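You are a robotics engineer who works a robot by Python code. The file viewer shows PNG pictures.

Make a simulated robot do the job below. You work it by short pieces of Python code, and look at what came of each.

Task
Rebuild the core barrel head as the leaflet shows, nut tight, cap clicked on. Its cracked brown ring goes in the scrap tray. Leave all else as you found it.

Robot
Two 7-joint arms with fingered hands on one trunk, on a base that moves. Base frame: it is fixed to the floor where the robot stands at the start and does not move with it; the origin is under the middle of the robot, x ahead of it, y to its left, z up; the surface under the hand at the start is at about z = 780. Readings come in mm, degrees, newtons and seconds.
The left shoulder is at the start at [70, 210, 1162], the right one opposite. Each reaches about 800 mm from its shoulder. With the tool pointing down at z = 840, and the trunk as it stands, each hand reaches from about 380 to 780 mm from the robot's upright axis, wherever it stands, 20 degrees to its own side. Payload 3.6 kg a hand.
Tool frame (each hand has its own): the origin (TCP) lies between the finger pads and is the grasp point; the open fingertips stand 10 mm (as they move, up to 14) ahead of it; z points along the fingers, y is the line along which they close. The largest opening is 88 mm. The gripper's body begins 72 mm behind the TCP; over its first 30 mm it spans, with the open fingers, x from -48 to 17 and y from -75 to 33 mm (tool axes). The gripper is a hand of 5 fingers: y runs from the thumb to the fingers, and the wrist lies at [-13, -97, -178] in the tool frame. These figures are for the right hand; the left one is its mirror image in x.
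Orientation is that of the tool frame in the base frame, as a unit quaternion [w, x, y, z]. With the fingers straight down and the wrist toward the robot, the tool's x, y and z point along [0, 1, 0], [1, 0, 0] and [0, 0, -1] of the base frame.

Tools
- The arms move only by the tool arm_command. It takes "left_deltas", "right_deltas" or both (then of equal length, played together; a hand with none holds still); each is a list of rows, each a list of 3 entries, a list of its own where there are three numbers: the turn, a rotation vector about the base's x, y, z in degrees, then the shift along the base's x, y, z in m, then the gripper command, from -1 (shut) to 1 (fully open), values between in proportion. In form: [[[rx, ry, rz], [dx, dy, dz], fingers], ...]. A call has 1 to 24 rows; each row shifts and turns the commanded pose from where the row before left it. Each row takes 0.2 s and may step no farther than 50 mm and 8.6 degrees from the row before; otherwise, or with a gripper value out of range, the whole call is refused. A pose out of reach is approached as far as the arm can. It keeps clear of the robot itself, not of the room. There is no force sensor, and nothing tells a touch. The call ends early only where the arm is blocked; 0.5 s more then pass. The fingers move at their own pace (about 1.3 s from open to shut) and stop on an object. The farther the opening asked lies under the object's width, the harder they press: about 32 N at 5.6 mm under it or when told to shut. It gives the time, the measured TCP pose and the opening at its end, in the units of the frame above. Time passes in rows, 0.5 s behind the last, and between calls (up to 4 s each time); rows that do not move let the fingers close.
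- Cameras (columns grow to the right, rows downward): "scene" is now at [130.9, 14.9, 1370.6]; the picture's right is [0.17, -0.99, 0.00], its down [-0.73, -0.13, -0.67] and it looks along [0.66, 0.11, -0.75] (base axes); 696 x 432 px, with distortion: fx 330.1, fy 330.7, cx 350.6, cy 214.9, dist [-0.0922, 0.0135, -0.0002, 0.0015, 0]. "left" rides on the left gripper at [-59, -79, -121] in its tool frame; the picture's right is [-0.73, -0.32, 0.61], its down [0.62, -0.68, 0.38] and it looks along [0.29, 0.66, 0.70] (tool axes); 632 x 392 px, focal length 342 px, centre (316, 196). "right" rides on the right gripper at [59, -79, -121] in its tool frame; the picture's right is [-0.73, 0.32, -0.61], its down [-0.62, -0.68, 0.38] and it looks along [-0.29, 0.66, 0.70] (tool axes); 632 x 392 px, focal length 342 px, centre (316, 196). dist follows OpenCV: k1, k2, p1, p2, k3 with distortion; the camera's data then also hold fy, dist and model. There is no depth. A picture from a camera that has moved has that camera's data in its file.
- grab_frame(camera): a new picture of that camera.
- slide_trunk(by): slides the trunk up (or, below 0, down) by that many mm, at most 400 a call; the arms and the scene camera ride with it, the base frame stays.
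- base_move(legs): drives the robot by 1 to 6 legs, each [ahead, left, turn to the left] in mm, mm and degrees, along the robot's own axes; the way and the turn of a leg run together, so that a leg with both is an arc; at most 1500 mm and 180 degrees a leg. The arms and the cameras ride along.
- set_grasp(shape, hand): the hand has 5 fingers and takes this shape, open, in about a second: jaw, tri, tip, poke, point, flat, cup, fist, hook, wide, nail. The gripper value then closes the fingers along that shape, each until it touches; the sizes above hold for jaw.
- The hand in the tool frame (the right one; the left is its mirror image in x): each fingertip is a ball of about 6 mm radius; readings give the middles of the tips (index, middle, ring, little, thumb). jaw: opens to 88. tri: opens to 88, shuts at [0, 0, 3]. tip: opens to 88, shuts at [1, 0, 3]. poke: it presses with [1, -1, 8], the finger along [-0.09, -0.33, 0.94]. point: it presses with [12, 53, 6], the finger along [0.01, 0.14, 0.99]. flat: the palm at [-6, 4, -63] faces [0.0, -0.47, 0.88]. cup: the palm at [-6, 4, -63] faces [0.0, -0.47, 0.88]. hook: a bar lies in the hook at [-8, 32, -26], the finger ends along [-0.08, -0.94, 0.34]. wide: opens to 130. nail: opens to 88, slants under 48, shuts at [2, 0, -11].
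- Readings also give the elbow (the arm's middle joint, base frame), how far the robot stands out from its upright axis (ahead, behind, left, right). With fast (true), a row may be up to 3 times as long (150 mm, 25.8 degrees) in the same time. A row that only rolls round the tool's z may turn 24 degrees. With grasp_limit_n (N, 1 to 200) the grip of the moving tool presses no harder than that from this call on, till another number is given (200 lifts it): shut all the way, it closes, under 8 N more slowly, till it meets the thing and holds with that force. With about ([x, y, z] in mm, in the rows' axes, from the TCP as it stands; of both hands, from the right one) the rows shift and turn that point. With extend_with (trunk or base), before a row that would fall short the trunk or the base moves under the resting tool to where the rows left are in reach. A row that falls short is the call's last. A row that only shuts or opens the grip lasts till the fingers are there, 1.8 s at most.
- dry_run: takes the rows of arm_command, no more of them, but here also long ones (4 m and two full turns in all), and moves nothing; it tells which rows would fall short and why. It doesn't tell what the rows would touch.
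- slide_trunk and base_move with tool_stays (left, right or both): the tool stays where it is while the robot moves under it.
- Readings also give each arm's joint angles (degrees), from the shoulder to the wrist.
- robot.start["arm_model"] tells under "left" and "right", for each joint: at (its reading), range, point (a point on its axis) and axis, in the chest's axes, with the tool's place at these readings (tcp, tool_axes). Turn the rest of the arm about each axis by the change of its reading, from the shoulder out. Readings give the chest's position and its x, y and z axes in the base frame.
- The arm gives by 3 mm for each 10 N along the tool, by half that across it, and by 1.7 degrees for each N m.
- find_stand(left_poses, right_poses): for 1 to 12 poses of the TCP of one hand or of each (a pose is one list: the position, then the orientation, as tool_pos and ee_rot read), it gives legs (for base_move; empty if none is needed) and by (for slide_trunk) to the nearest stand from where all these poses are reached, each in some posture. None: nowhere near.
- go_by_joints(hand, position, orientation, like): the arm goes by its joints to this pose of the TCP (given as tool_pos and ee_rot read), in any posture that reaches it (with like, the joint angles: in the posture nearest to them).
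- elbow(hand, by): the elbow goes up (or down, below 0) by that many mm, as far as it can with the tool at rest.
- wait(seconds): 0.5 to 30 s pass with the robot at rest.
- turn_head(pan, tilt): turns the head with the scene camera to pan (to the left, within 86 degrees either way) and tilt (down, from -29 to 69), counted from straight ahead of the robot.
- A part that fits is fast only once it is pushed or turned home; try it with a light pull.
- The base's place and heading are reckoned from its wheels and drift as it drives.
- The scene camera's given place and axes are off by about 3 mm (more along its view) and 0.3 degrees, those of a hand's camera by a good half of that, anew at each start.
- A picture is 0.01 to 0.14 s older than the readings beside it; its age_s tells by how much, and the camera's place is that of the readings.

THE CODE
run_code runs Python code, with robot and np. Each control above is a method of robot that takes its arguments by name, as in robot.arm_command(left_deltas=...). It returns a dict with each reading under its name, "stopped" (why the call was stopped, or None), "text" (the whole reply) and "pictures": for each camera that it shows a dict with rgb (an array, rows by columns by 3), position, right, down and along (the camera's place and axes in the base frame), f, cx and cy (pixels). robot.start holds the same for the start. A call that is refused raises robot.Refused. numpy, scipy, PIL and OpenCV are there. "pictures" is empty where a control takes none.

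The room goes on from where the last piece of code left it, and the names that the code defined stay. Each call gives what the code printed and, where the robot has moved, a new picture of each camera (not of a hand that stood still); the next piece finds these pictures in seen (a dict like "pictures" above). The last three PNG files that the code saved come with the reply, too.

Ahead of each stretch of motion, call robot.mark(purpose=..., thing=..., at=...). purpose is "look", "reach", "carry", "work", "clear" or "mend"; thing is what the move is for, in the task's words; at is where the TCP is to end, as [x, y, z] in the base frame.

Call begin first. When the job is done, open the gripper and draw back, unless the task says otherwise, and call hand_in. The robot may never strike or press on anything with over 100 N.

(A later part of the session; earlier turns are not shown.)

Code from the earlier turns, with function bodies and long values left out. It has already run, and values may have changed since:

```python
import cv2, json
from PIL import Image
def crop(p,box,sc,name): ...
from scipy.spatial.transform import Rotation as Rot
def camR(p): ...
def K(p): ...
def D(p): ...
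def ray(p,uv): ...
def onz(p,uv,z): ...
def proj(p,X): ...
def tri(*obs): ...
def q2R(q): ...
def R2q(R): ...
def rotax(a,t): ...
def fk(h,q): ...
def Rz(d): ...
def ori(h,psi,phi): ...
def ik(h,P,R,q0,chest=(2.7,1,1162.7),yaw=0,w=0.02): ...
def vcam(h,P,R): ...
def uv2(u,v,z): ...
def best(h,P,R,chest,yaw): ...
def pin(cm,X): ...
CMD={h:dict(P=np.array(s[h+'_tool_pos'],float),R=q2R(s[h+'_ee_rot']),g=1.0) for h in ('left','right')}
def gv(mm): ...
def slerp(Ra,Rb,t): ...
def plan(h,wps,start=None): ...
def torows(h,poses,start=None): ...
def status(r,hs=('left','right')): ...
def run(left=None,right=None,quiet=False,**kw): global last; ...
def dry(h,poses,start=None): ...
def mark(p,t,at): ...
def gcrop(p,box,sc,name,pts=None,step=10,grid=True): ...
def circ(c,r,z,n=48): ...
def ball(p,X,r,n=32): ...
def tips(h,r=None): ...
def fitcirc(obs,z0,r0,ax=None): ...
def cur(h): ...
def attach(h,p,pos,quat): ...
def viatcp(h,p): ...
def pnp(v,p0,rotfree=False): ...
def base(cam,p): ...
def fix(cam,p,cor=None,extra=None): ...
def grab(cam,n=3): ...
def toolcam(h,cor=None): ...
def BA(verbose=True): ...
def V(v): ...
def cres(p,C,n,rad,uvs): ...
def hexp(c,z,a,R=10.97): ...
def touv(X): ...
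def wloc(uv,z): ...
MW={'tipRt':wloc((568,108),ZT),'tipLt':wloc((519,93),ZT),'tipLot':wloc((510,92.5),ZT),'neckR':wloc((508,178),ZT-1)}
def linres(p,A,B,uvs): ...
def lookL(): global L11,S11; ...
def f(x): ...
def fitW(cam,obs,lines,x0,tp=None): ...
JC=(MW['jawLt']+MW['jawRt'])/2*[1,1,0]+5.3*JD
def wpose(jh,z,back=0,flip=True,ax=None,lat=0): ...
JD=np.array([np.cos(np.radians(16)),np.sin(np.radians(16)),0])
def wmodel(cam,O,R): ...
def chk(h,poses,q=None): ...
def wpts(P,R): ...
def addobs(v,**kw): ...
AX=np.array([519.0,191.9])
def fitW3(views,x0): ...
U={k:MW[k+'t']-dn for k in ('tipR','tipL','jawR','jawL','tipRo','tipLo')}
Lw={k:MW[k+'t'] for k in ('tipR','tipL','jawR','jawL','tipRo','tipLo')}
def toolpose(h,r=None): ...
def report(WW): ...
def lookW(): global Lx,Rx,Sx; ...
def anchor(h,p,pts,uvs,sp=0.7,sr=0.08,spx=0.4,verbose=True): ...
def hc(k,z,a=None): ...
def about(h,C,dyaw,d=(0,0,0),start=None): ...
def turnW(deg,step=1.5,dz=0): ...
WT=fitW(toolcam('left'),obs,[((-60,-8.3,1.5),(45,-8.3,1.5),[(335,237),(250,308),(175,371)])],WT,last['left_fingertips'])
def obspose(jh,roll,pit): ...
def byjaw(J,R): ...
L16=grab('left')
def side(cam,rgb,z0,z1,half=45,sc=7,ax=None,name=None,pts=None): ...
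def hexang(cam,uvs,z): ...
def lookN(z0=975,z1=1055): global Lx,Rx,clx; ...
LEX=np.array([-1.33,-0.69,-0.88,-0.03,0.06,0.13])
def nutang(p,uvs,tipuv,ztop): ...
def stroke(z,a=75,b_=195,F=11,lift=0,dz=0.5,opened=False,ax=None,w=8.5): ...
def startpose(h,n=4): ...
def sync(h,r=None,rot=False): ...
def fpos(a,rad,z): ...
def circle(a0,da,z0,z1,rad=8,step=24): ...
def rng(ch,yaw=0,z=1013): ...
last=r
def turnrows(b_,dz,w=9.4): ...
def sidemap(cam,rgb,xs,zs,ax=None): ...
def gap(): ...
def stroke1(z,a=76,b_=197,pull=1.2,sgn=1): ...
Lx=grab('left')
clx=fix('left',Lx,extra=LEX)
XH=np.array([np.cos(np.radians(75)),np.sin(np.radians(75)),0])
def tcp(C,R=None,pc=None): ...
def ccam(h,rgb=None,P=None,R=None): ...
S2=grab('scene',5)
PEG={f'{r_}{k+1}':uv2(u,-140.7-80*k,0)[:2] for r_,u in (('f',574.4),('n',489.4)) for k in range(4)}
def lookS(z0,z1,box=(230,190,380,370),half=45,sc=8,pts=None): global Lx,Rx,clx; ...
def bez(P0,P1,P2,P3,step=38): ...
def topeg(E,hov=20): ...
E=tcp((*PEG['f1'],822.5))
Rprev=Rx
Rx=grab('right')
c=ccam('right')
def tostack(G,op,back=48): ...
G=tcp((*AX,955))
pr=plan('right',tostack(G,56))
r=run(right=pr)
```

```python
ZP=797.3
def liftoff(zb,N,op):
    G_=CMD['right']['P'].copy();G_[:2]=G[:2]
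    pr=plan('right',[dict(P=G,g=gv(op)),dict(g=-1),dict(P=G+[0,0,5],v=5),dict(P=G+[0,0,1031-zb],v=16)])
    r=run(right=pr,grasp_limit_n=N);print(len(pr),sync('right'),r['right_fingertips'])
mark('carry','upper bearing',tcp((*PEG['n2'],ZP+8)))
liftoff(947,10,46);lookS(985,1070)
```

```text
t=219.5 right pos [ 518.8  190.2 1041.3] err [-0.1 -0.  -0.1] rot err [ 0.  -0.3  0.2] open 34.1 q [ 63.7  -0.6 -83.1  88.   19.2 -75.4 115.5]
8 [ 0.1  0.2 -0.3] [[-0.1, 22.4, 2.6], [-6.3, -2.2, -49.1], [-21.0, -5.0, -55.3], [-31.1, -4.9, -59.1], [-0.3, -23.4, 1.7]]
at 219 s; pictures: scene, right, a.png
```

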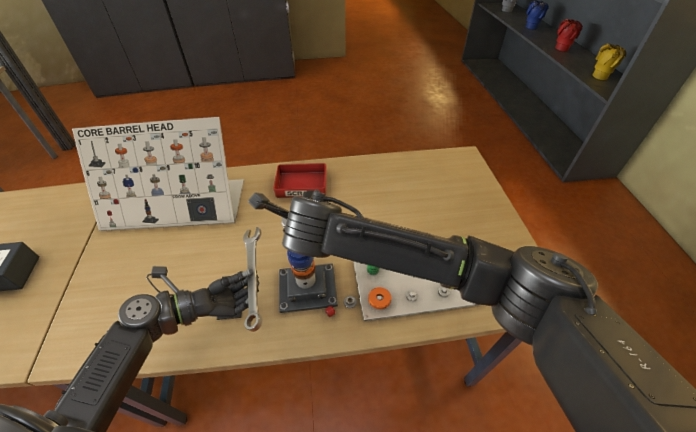

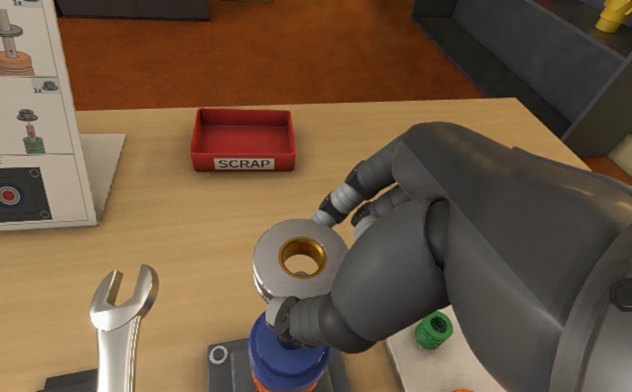

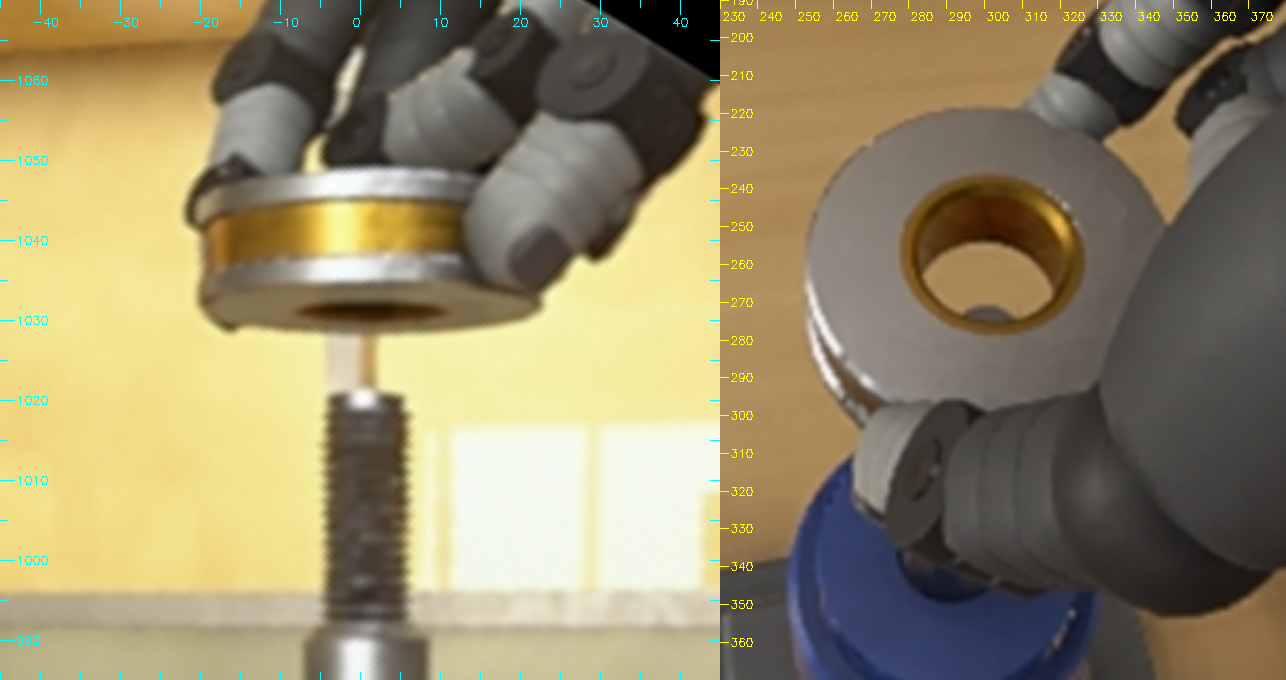

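```python
def setpeg(name,zpinch,N,rad,ztop,off=(0,0,0)):
    global Rprev,Rx,E
    E=tcp((*PEG[name],zpinch))+off
    pr=plan('right',topeg(E,20)+[dict(P=E+[0,0,12],v=8),dict(P=E,v=4)])
    r=run(right=pr,grasp_limit_n=N);print(len(pr),sync('right'),r['right_fingertips'])
    Rprev=Rx;Rx=grab('right');c=ccam('right')
    Image.fromarray(np.hstack([gcrop(Rprev,(220,190,380,370),5,None),gcrop(Rx,(220,190,380,370),5,None,[proj(c,circ(PEG[name],5,807,24)),proj(c,circ(PEG[name],rad,ztop))])])).save('a.png')
setpeg('n2',ZP+8,10,21,ZP+14)
```

```text
t=222.8 right pos [532.5 -67.2 807.6] err [-0.1  0.6 -0.1] rot err [-0.  -0.1 -0.1] open 34.2 q [ 40.2  32.  -84.1  81.5  -2.5 -33.9 119.4]
15 [0.1 0.1 0.2] [[-0.1, 22.4, 2.6], [-6.3, -2.2, -49.1], [-22.0, -3.8, -54.8], [-31.7, -4.7, -60.0], [1.2, -23.6, 1.7]]
at 223 s; pictures: scene, right, a.png
```

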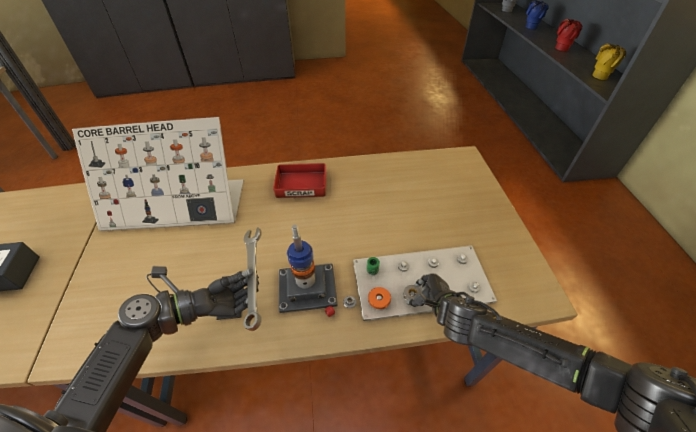

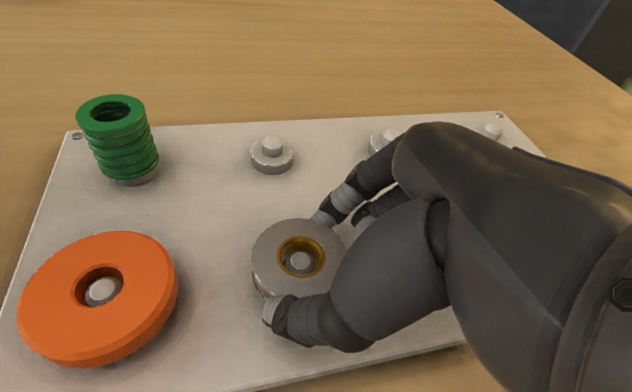

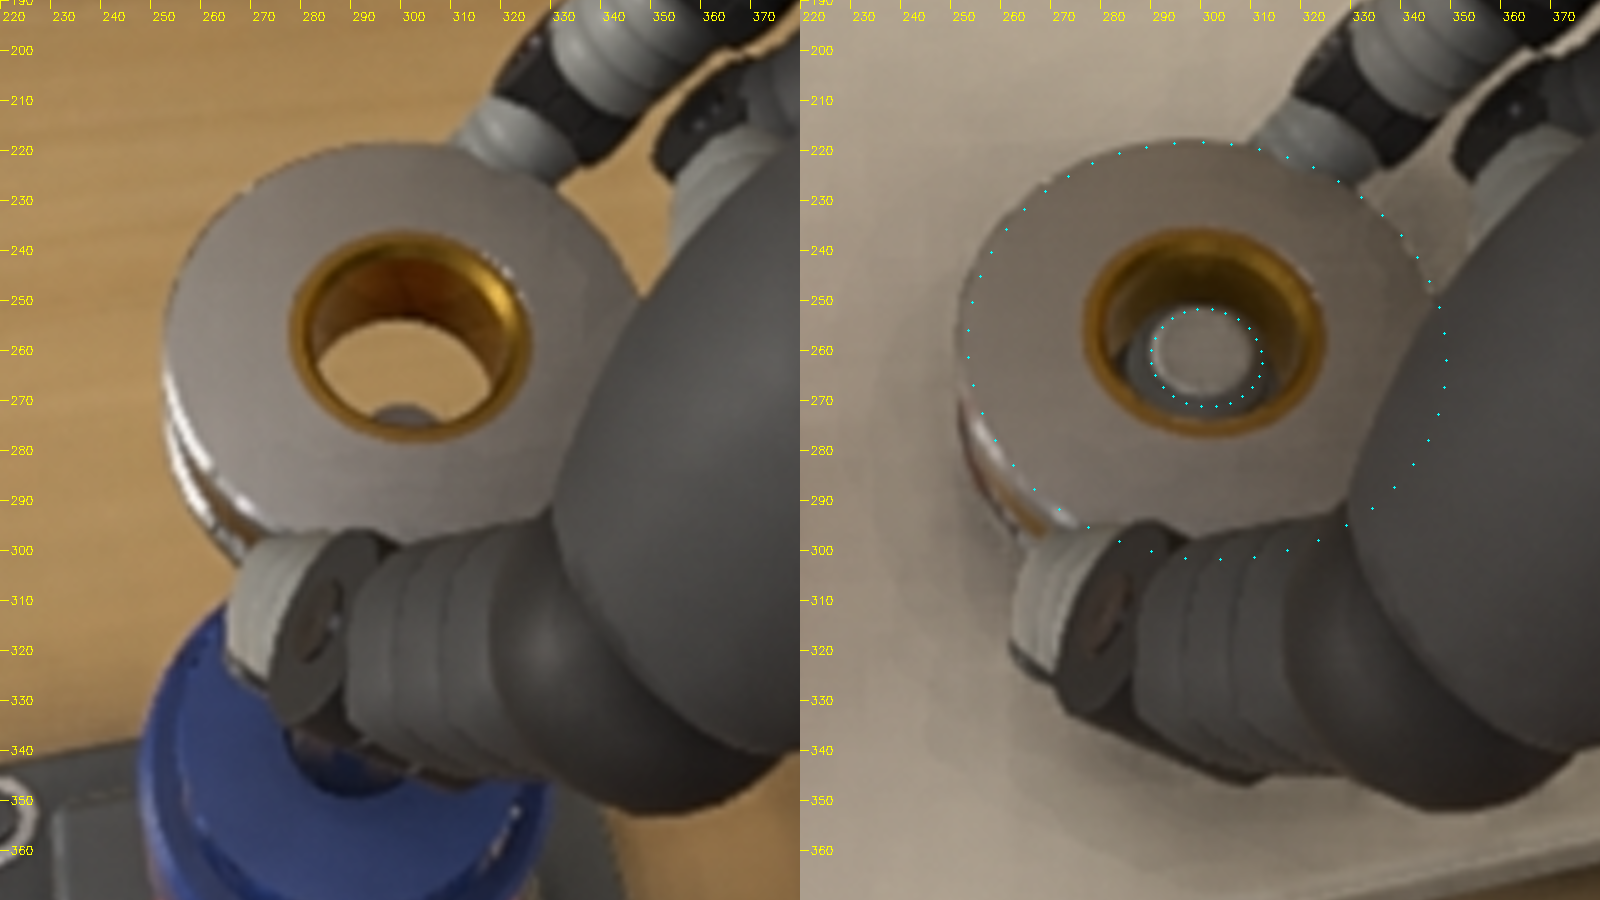

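```python
RP1=ccam('right',Rx['rgb'])
pts=[proj(RP1,circ(PEG[k],13.5,798)) for k in ('f1','f2','f3','f4')]+[proj(RP1,circ(PEG[k],4.5,807,16)) for k in ('n1','f2','f3','f4')]+[proj(RP1,circ(PEG['n1'],24.5,811))]
gcrop(RP1,(0,80,520,380),3,'b.png',pts,step=20)
def letgo(thing,op,up=16):
    mark('clear',thing,CMD['right']['P']+[0,0,up])
    run(right=plan('right',[dict(g=gv(op)),dict(d=(0,0,up),v=18)]),quiet=True)
letgo('upper bearing',56)
G=tcp((*AX,936.3));mark('reach','blue housing',G)
pr=plan('right',tostack(G,70));print(len(pr));r=run(right=pr);print(sync('right'),r['right_fingertips'])
lookS(900,1005,box=(220,190,380,380))
```

```text
11
t=227.6 right pos [518.3 189.8 939.4] err [-0.6 -0.4  0.7] rot err [-0.  -0.1 -0.1] open 70.1 q [ 51.9  -2.4 -84.8  76.4   7.4 -64.1 116.2]
[0.7 0.  0.5] [[0.4, 40.8, 3.2], [-6.9, -3.4, -40.1], [-21.6, -6.4, -46.4], [-30.3, -7.6, -51.7], [-0.7, -42.1, 3.2]]
at 228 s; pictures: scene, right, b.png, a.png
```

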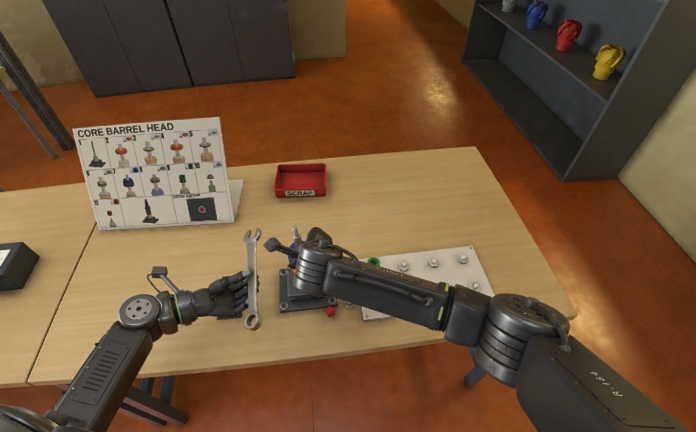

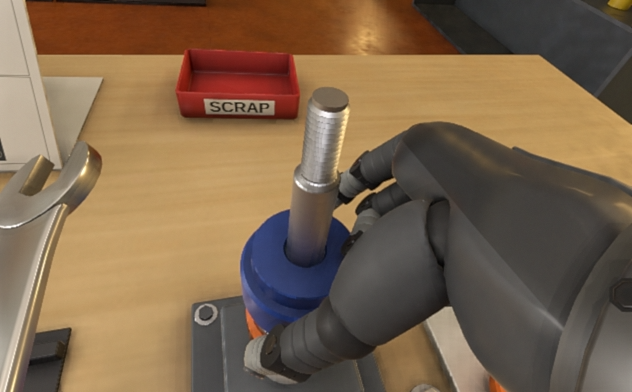

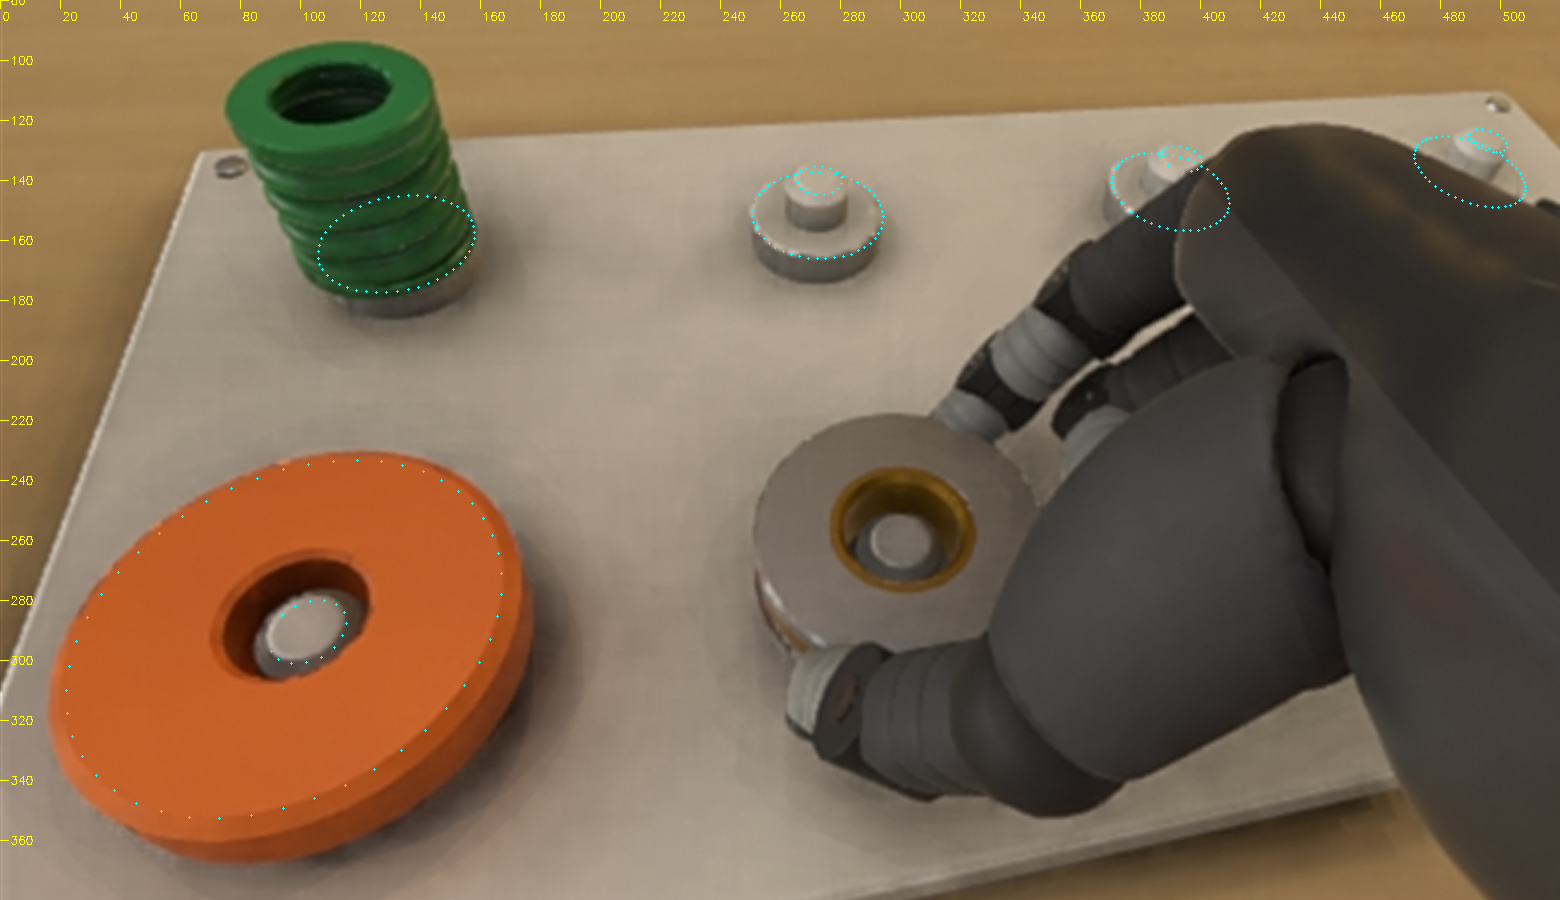

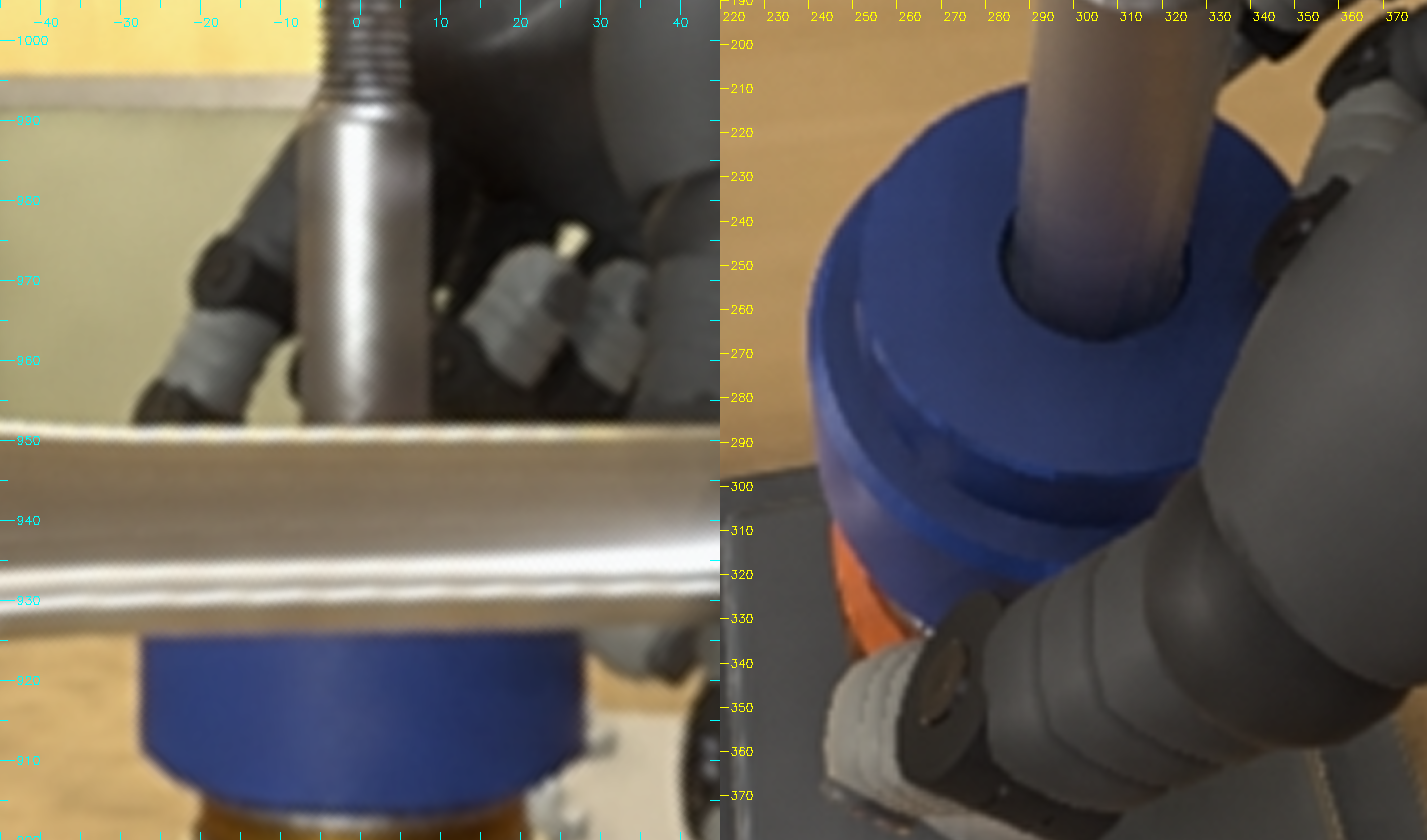

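```python
Lnow=grab('left')
a=np.hstack([cv2.resize(L16['rgb'],None,fx=1.4,fy=1.4),cv2.resize(Lnow['rgb'],None,fx=1.4,fy=1.4)])
Image.fromarray(a).save('a.png');print(last['left_fingertips'],last['left_opening'],L16['tips'])
```

```text
[[-4.8, 6.4, 2.5], [8.2, 5.8, 2.8], [22.4, 1.4, -0.2], [35.3, 3.1, -10.1], [-0.7, -7.5, 1.6]] 0.0 [[ -6.3   5.4   2.7]
 [  8.8   3.8   3.1]
 [ 22.8   2.3  -0.1]
 [ 35.3   3.1 -10.1]
 [ -1.4  -6.7   1.9]]
at 228 s; pictures: a.png
```

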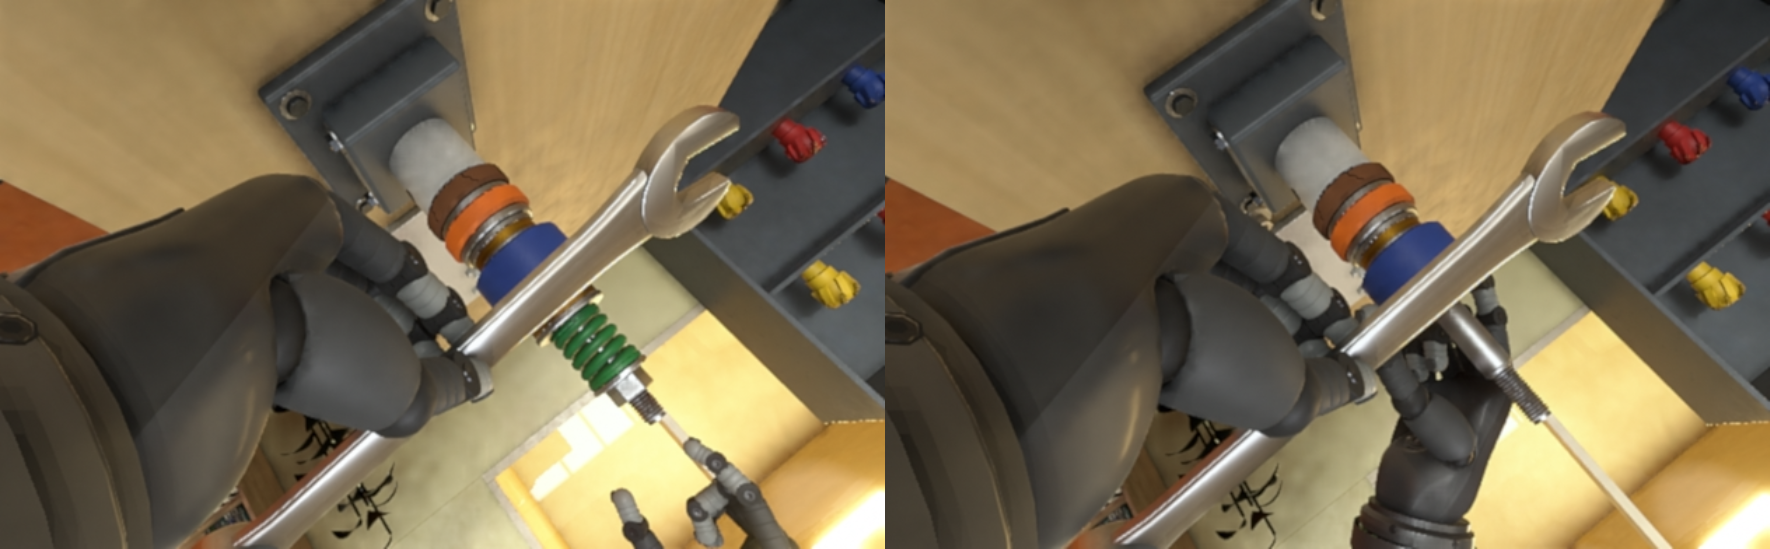

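```python
ZP=798.0
mark('carry','blue housing',tcp((*PEG['f2'],ZP+21.3)))
liftoff(915,12,60);lookS(990,1080,box=(220,190,380,380))
```

```text
t=231.4 right pos [ 517.3  190.1 1056. ] err [-1.6 -0.1  1.3] rot err [-0.  -0.1 -0.1] open 38.1 q [ 65.7  -0.5 -82.8  89.4  21.1 -77.1 116. ]
10 [-0.4  0.2  0.5] [[-0.6, 26.6, 3.6], [-7.3, -2.1, -50.0], [-21.5, -4.2, -54.6], [-30.1, -5.3, -58.6], [-1.5, -25.1, 2.2]]
at 231 s; pictures: scene, right, a.png
```

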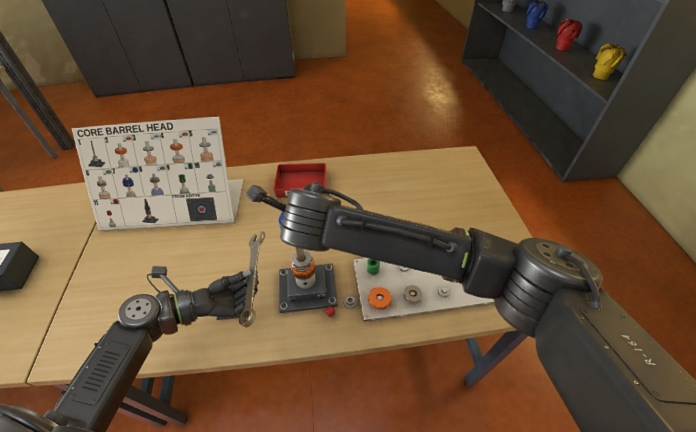

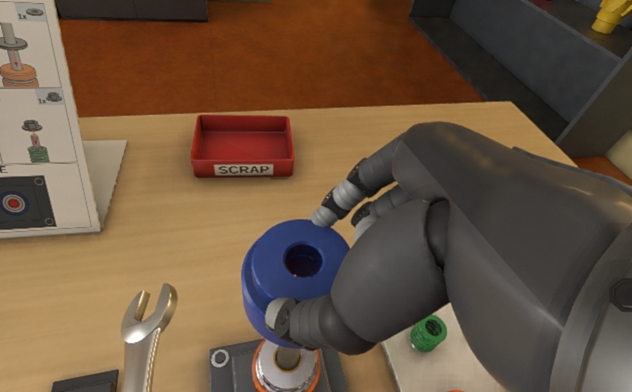

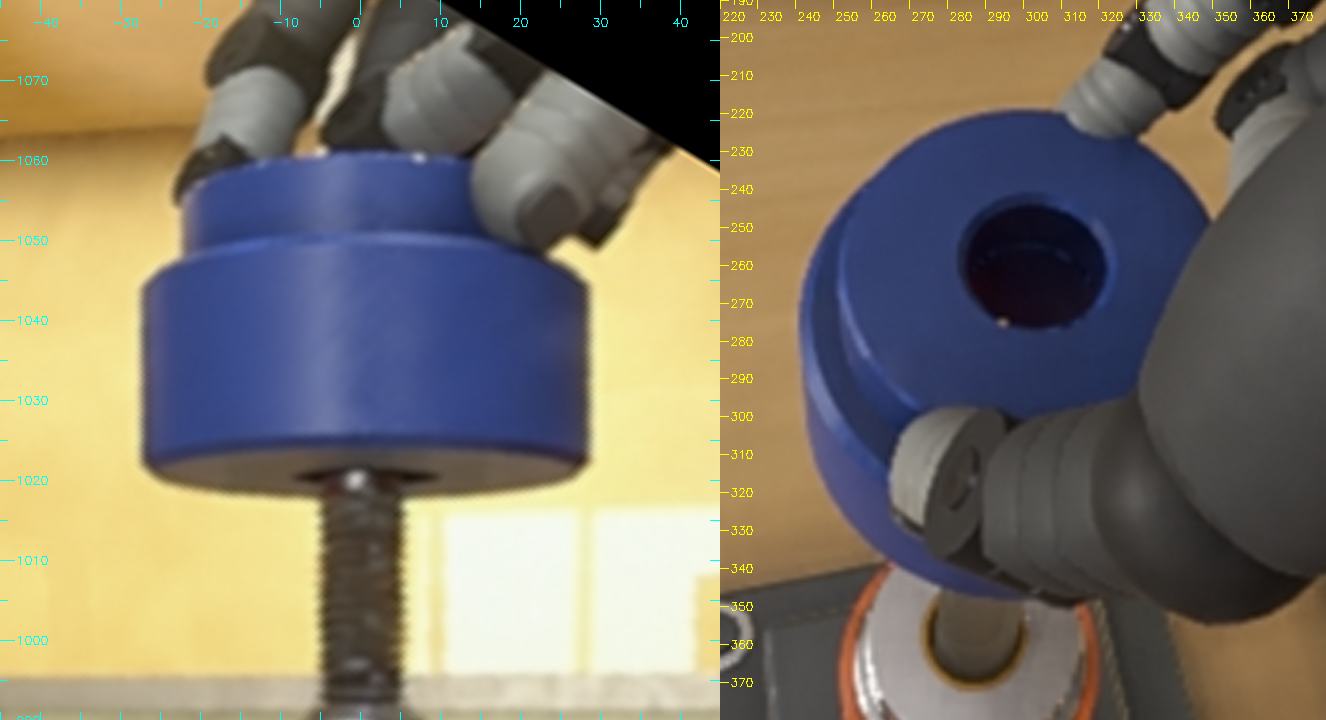

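```python
Lnow2=grab('left');Sx=grab('scene')
a=np.hstack([cv2.resize(Lnow['rgb'],None,fx=1.4,fy=1.4),cv2.resize(Lnow2['rgb'],None,fx=1.4,fy=1.4)])
Image.fromarray(a).save('a.png');print(last['left_fingertips'],last['left_opening'],last['left_tool_pos'])
Image.fromarray(np.hstack([gcrop(S2,(180,215,290,345),6,None),gcrop(Sx,(180,215,290,345),6,None)])).save('b.png')
```

```text
[[-4.5, 6.9, 2.8], [7.8, 2.5, 3.4], [23.7, -0.2, -1.1], [36.2, 2.0, -9.3], [-1.3, -2.3, 0.8]] 0.0 [435.0, 265.5, 960.4]
at 231 s; pictures: a.png, b.png
```

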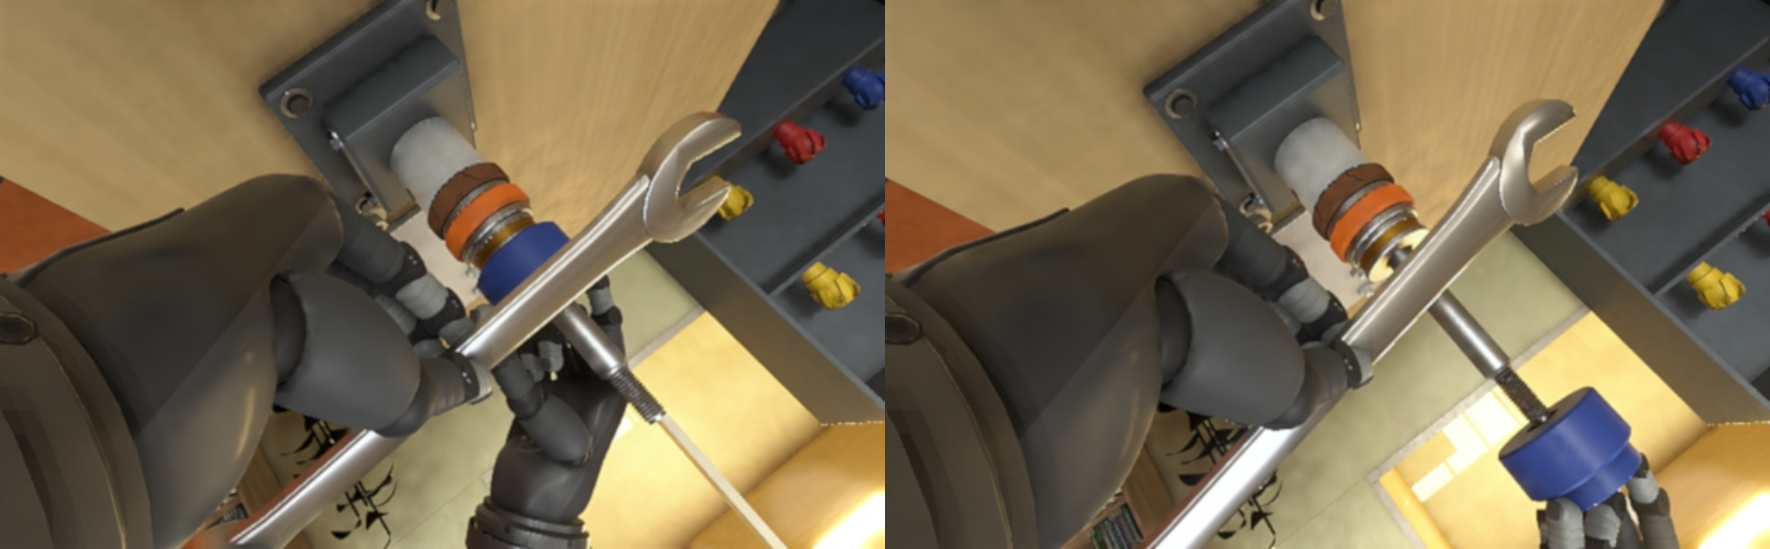

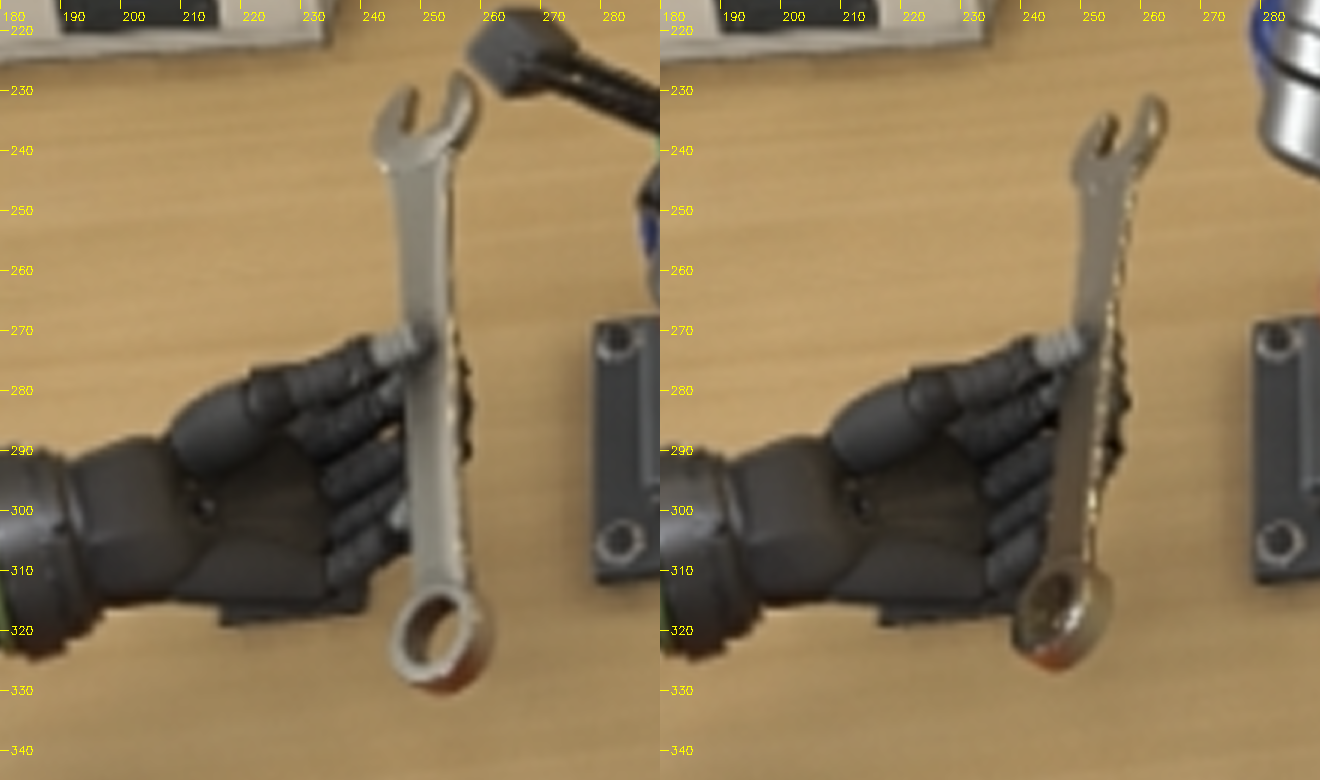

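```python
print(MW); print(U,Lw,JC,JD)
tl=toolcam('left');tl['rgb']=Lnow2['rgb']
def wproj(cam,W,keys=None): 
    return {k:proj(cam,np.array([W[0]+W[1]@np.array(v,float)]))[0] for k,v in MW.items()}
print(wproj(tl,WT))
a=gcrop(Lnow,(440,60,550,190),6,None,[np.array(list(wproj(tl,WT).values()))]);b=gcrop(Lnow2,(410,60,520,190),6,None)
Image.fromarray(np.hstack([a,b])).save('a.png')
a=gcrop(Lnow,(260,200,400,340),5.5,None);b=gcrop(Lnow2,(260,200,400,340),5.5,None)
Image.fromarray(np.hstack([a,b])).save('b.png')
gcrop(Rx,(100,270,200,392),7,'c.png');
```

```text
{'tipRt': array([115.7,  -3.4,   3.3]), 'tipLt': array([110. ,  16. ,   3.3]), 'tipLot': array([108. ,  19. ,   3.3]), 'neckR': array([ 81.4, -14.7,   2.3]), 'jawLt': array([90.1, 10. ,  3.3]), 'jawRt': array([95.8, -8.8,  3.3]), 'tipRot': array([115.8,  -7.2,   3.3]), 'ringneckR': array([-94. ,  -7.4,  -0.2]), 'neckRm': array([ 81.2, -15. ,  -0.2])}
{'tipR': array([115.7,  -3.4,  -3.7]), 'tipL': array([110. ,  16. ,  -3.7]), 'jawR': array([95.8, -8.8, -3.7]), 'jawL': array([90.1, 10. , -3.7]), 'tipRo': array([115.8,  -7.2,  -3.7]), 'tipLo': array([108. ,  19. ,  -3.7])} {'tipR': array([115.7,  -3.4,   3.3]), 'tipL': array([110. ,  16. ,   3.3]), 'jawR': array([95.8, -8.8,  3.3]), 'jawL': array([90.1, 10. ,  3.3]), 'tipRo': array([115.8,  -7.2,   3.3]), 'tipLo': array([108. ,  19. ,   3.3])} [98.1  2.   0. ] [1.  0.3 0. ]
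{'tipRt': array([525.1,  89.7]), 'tipLt': array([521.1, 128.6]), 'tipLot': array([518.7, 135.5]), 'neckR': array([458.7, 122.8]), 'jawLt': array([485.5, 147. ]), 'jawRt': array([486.7, 110.1]), 'tipRot': array([524. ,  83.1]), 'ringneckR': array([167.9, 380.5]), 'neckRm': array([462.2, 124.7])}
at 231 s; pictures: a.png, b.png, c.png
```

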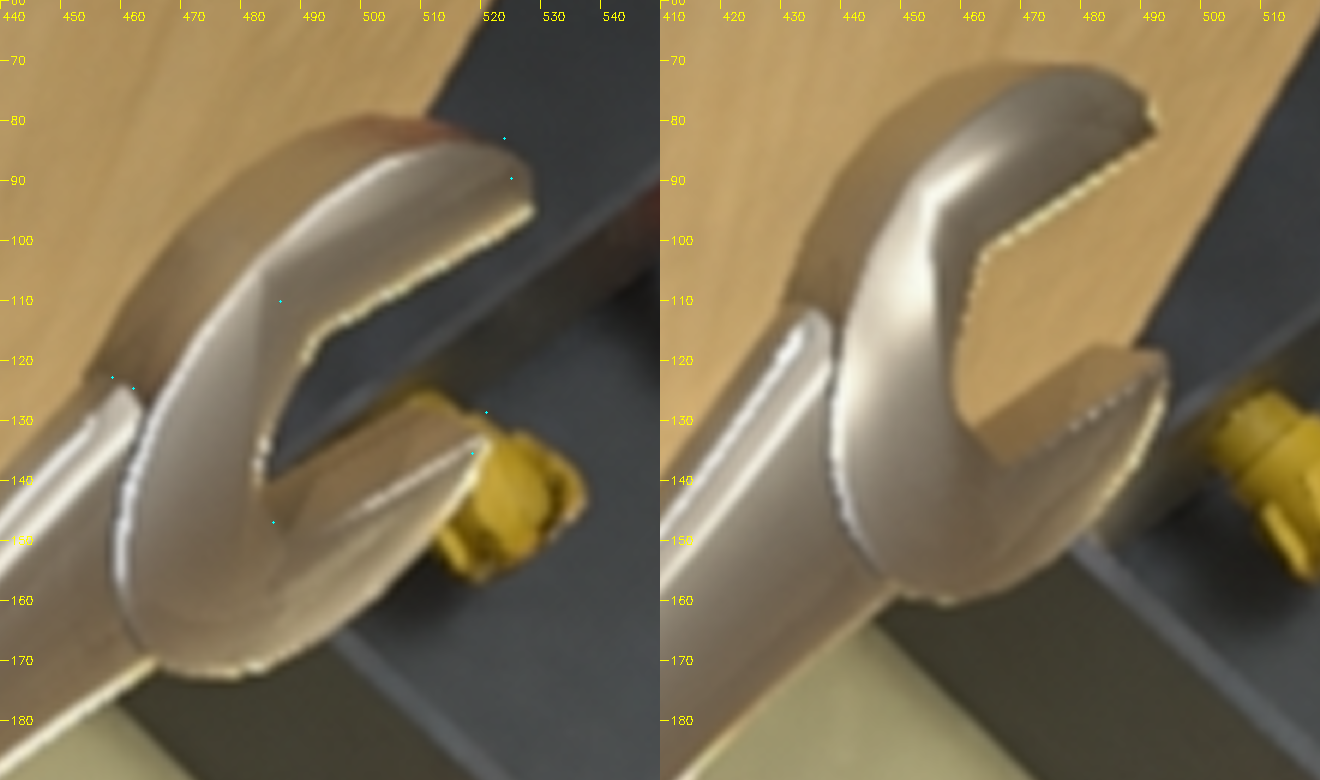

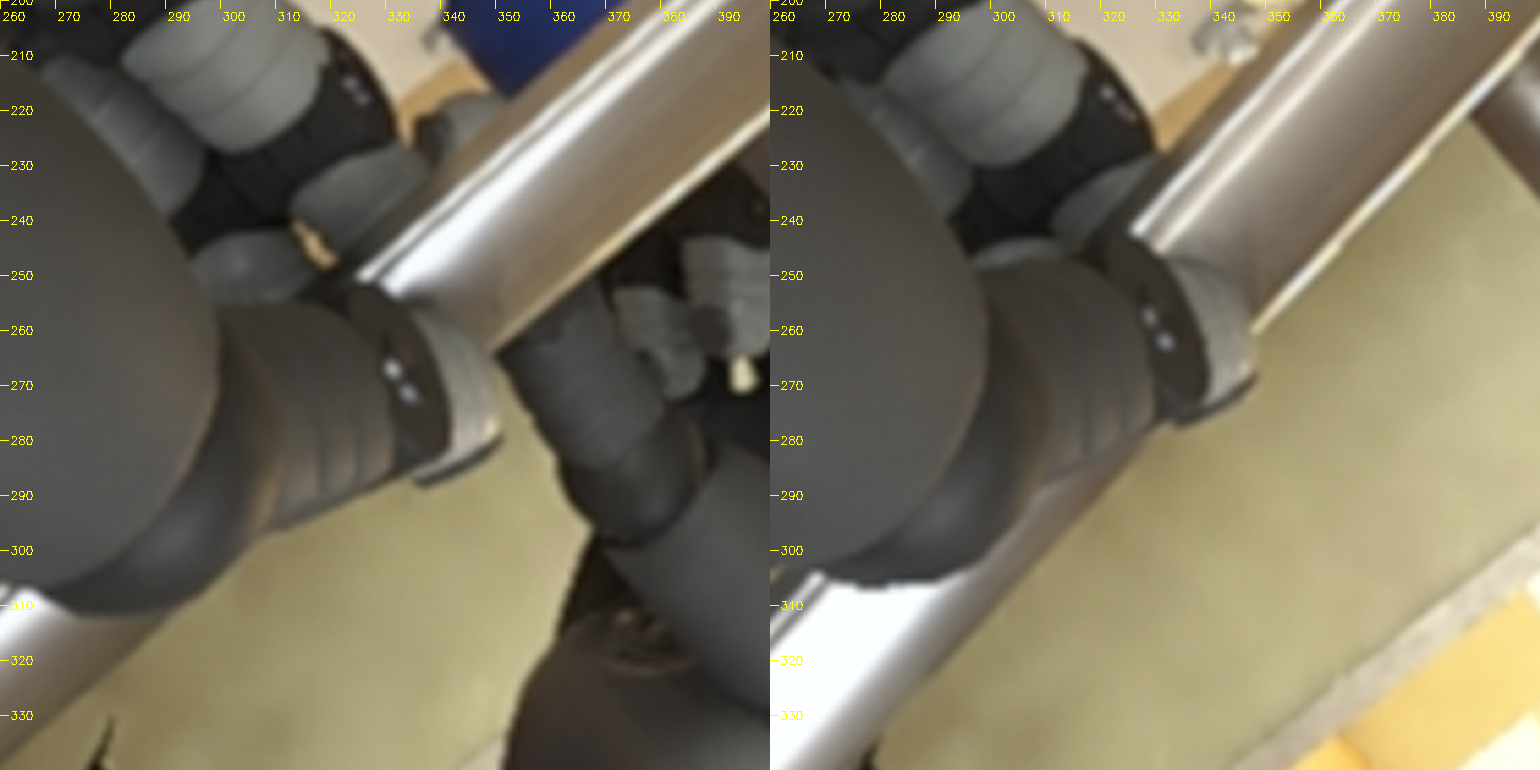

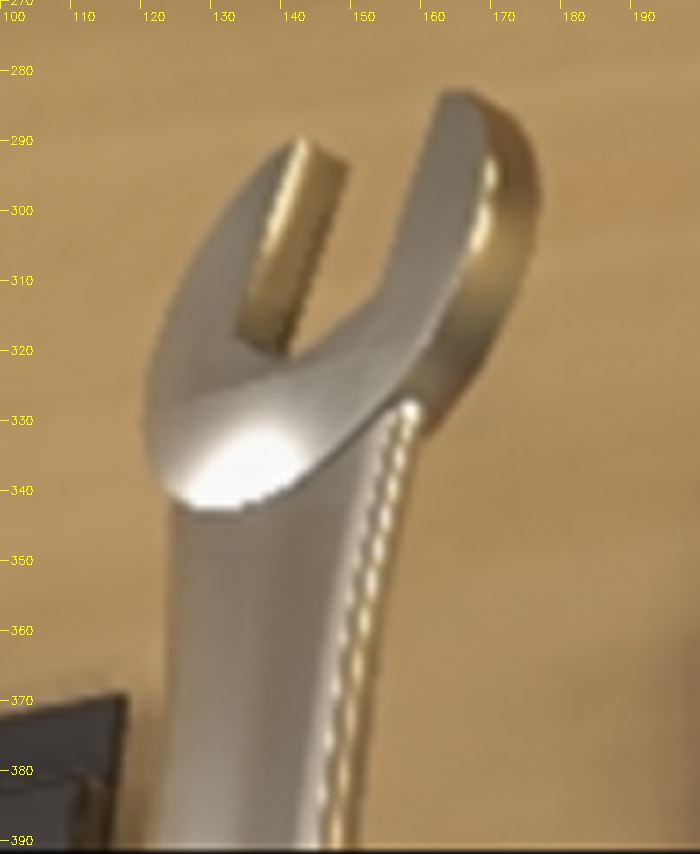

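```python
PL,RL=CMD['left']['P'],CMD['left']['R']
cl_=ccam('left',Lnow2['rgb']);cr_=ccam('right',Rx['rgb']);cs_=fix('scene',Sx)
obsL=[(U['tipR'],(492.7,82.3)),(U['jawR'],(464,103)),(U['tipL'],(494,120.5)),(Lw['tipL'],(483,117.5)),(MW['neckRm'],(433,111))]
obsR=[(U['tipR'],(143.3,289.7)),(Lw['tipR'],(150,293.3)),(U['jawR'],(133.3,317.7)),(U['tipL'],(163,283.5)),(U['jawL'],(154.5,312))]
obsS=[((-104.2,0,0),(245.8,316.5))]
W0=(PL+RL@WT[0],RL@WT[1])
Wn=fitW3([(cl_,obsL,[],1),(cr_,obsR,[],0.7),(cs_,obsS,[],1)],W0)
WTn=(RL.T@(Wn[0]-PL),RL.T@Wn[1]);print(WTn[0],np.round(WTn[1],3))
print('rot from old (tool axes)',np.degrees(Rot.from_matrix(WTn[1]@WT[1].T).as_rotvec()))
print('tips in wrench frame now\n',(np.array(last['left_fingertips'])-WTn[0])@WTn[1]);print('before\n',(Lnow['tips']-WT[0])@WT[1])
hp=np.array([[x,y,z] for x in np.arange(-90,81,10) for y,z in ((-8.5,-2.5),(8.5,-2.5))])
gcrop(Lnow2,(150,60,520,392),3.3,'a.png',[proj(cl_,Wn[0]+hp@Wn[1].T)],step=20);
```

```text
res [-0.3  0.2  0.  -1.5  0.5 -0.7 -0.4  0.5  1.5  0.8  0.2  0.4  0.8  0.6  0.2 -0.   0.   0.3 -0.8  0.   0.4  0.9] sd [0.5 0.8 1.5 1.3 0.9 0.5]
[-2.5  0.3  3. ] [[-0.9  0.2  0.4]
 [ 0.4 -0.2  0.9]
 [ 0.2  1.   0.1]]
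rot from old (tool axes) [  1.9   2.7 -13.2]
tips in wrench frame now
 [[  4.2  -1.9   5.2]
 [ -8.4   1.6   6.1]
 [-24.8   0.4   9.3]
 [-37.2  -6.   15. ]
 [ -2.5  -1.4  -2.2]]
before
 [[  5.3  -2.6   6. ]
 [ -7.4  -0.2   7.6]
 [-22.4  -0.2   5.3]
 [-36.4  -8.1   8. ]
 [ -0.9  -0.8  -7. ]]
at 231 s; pictures: a.png
```

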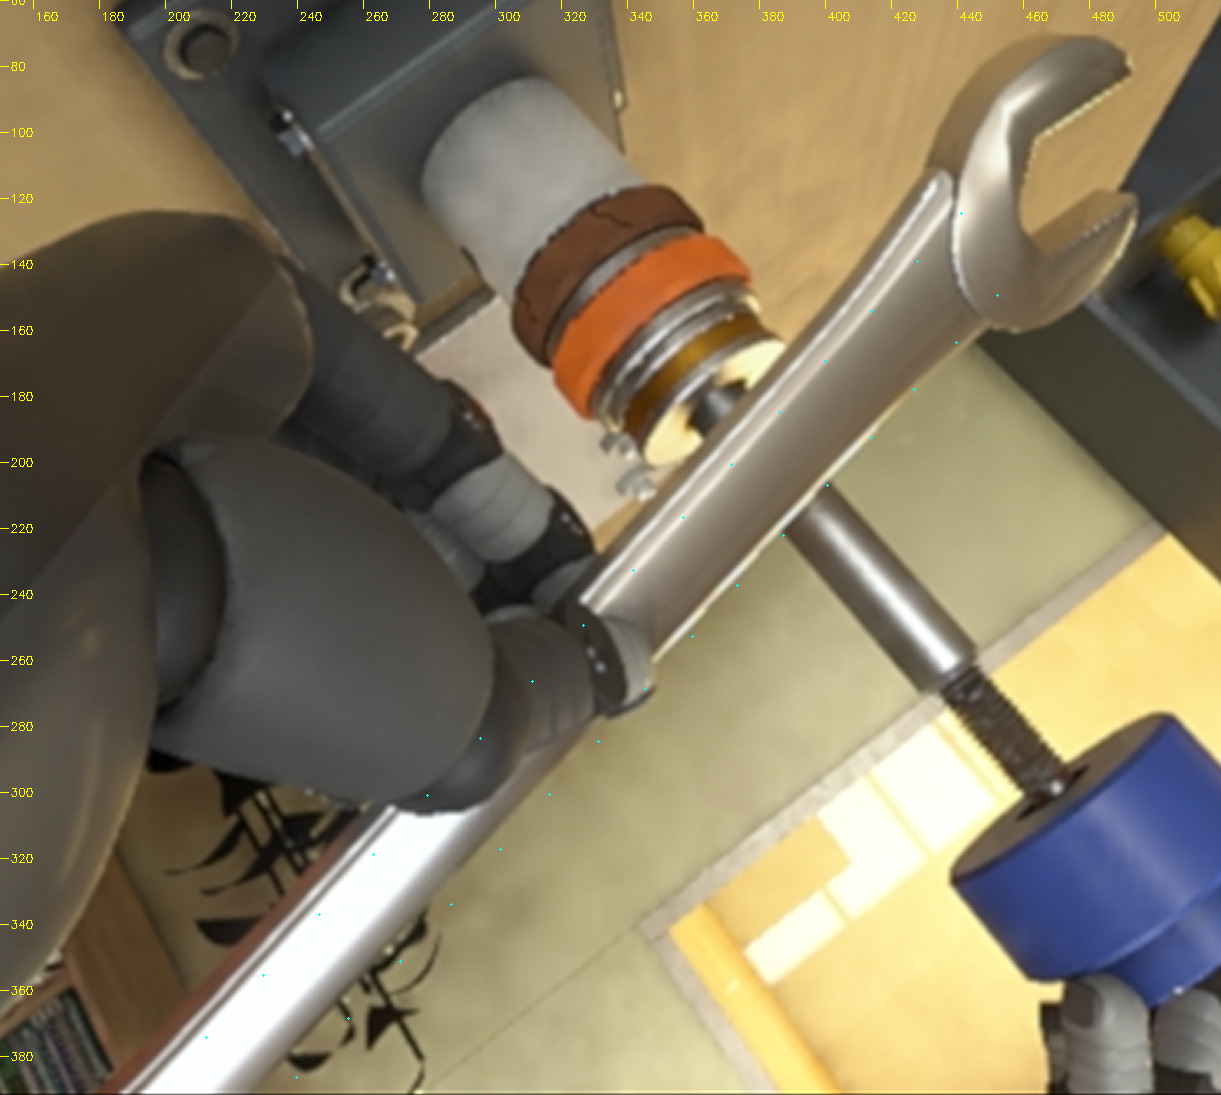

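```python
mark('mend','wrench',CMD['left']['P'])
r=run(left=plan('left',[dict(g=-1)]),grasp_limit_n=14);print(r['left_fingertips'])
Lnow3=grab('left');Image.fromarray(np.hstack([cv2.resize(Lnow2['rgb'],None,fx=1.4,fy=1.4),cv2.resize(Lnow3['rgb'],None,fx=1.4,fy=1.4)])).save('a.png')
```

```text
t=232.2 left pos [434.9 265.5 960.4] err [-0.1  0.5  0.4] rot err [-0.2  0.   0.1] open 0.0 q [-18.7  32.9   8.4  96.4 113.1 -53.9  85.3]
[[-5.2, 7.1, 3.3], [9.9, 2.8, 2.8], [23.5, -0.7, 0.5], [36.2, 2.0, -9.3], [-2.3, -3.6, 2.3]]
at 232 s; pictures: scene, a.png
```

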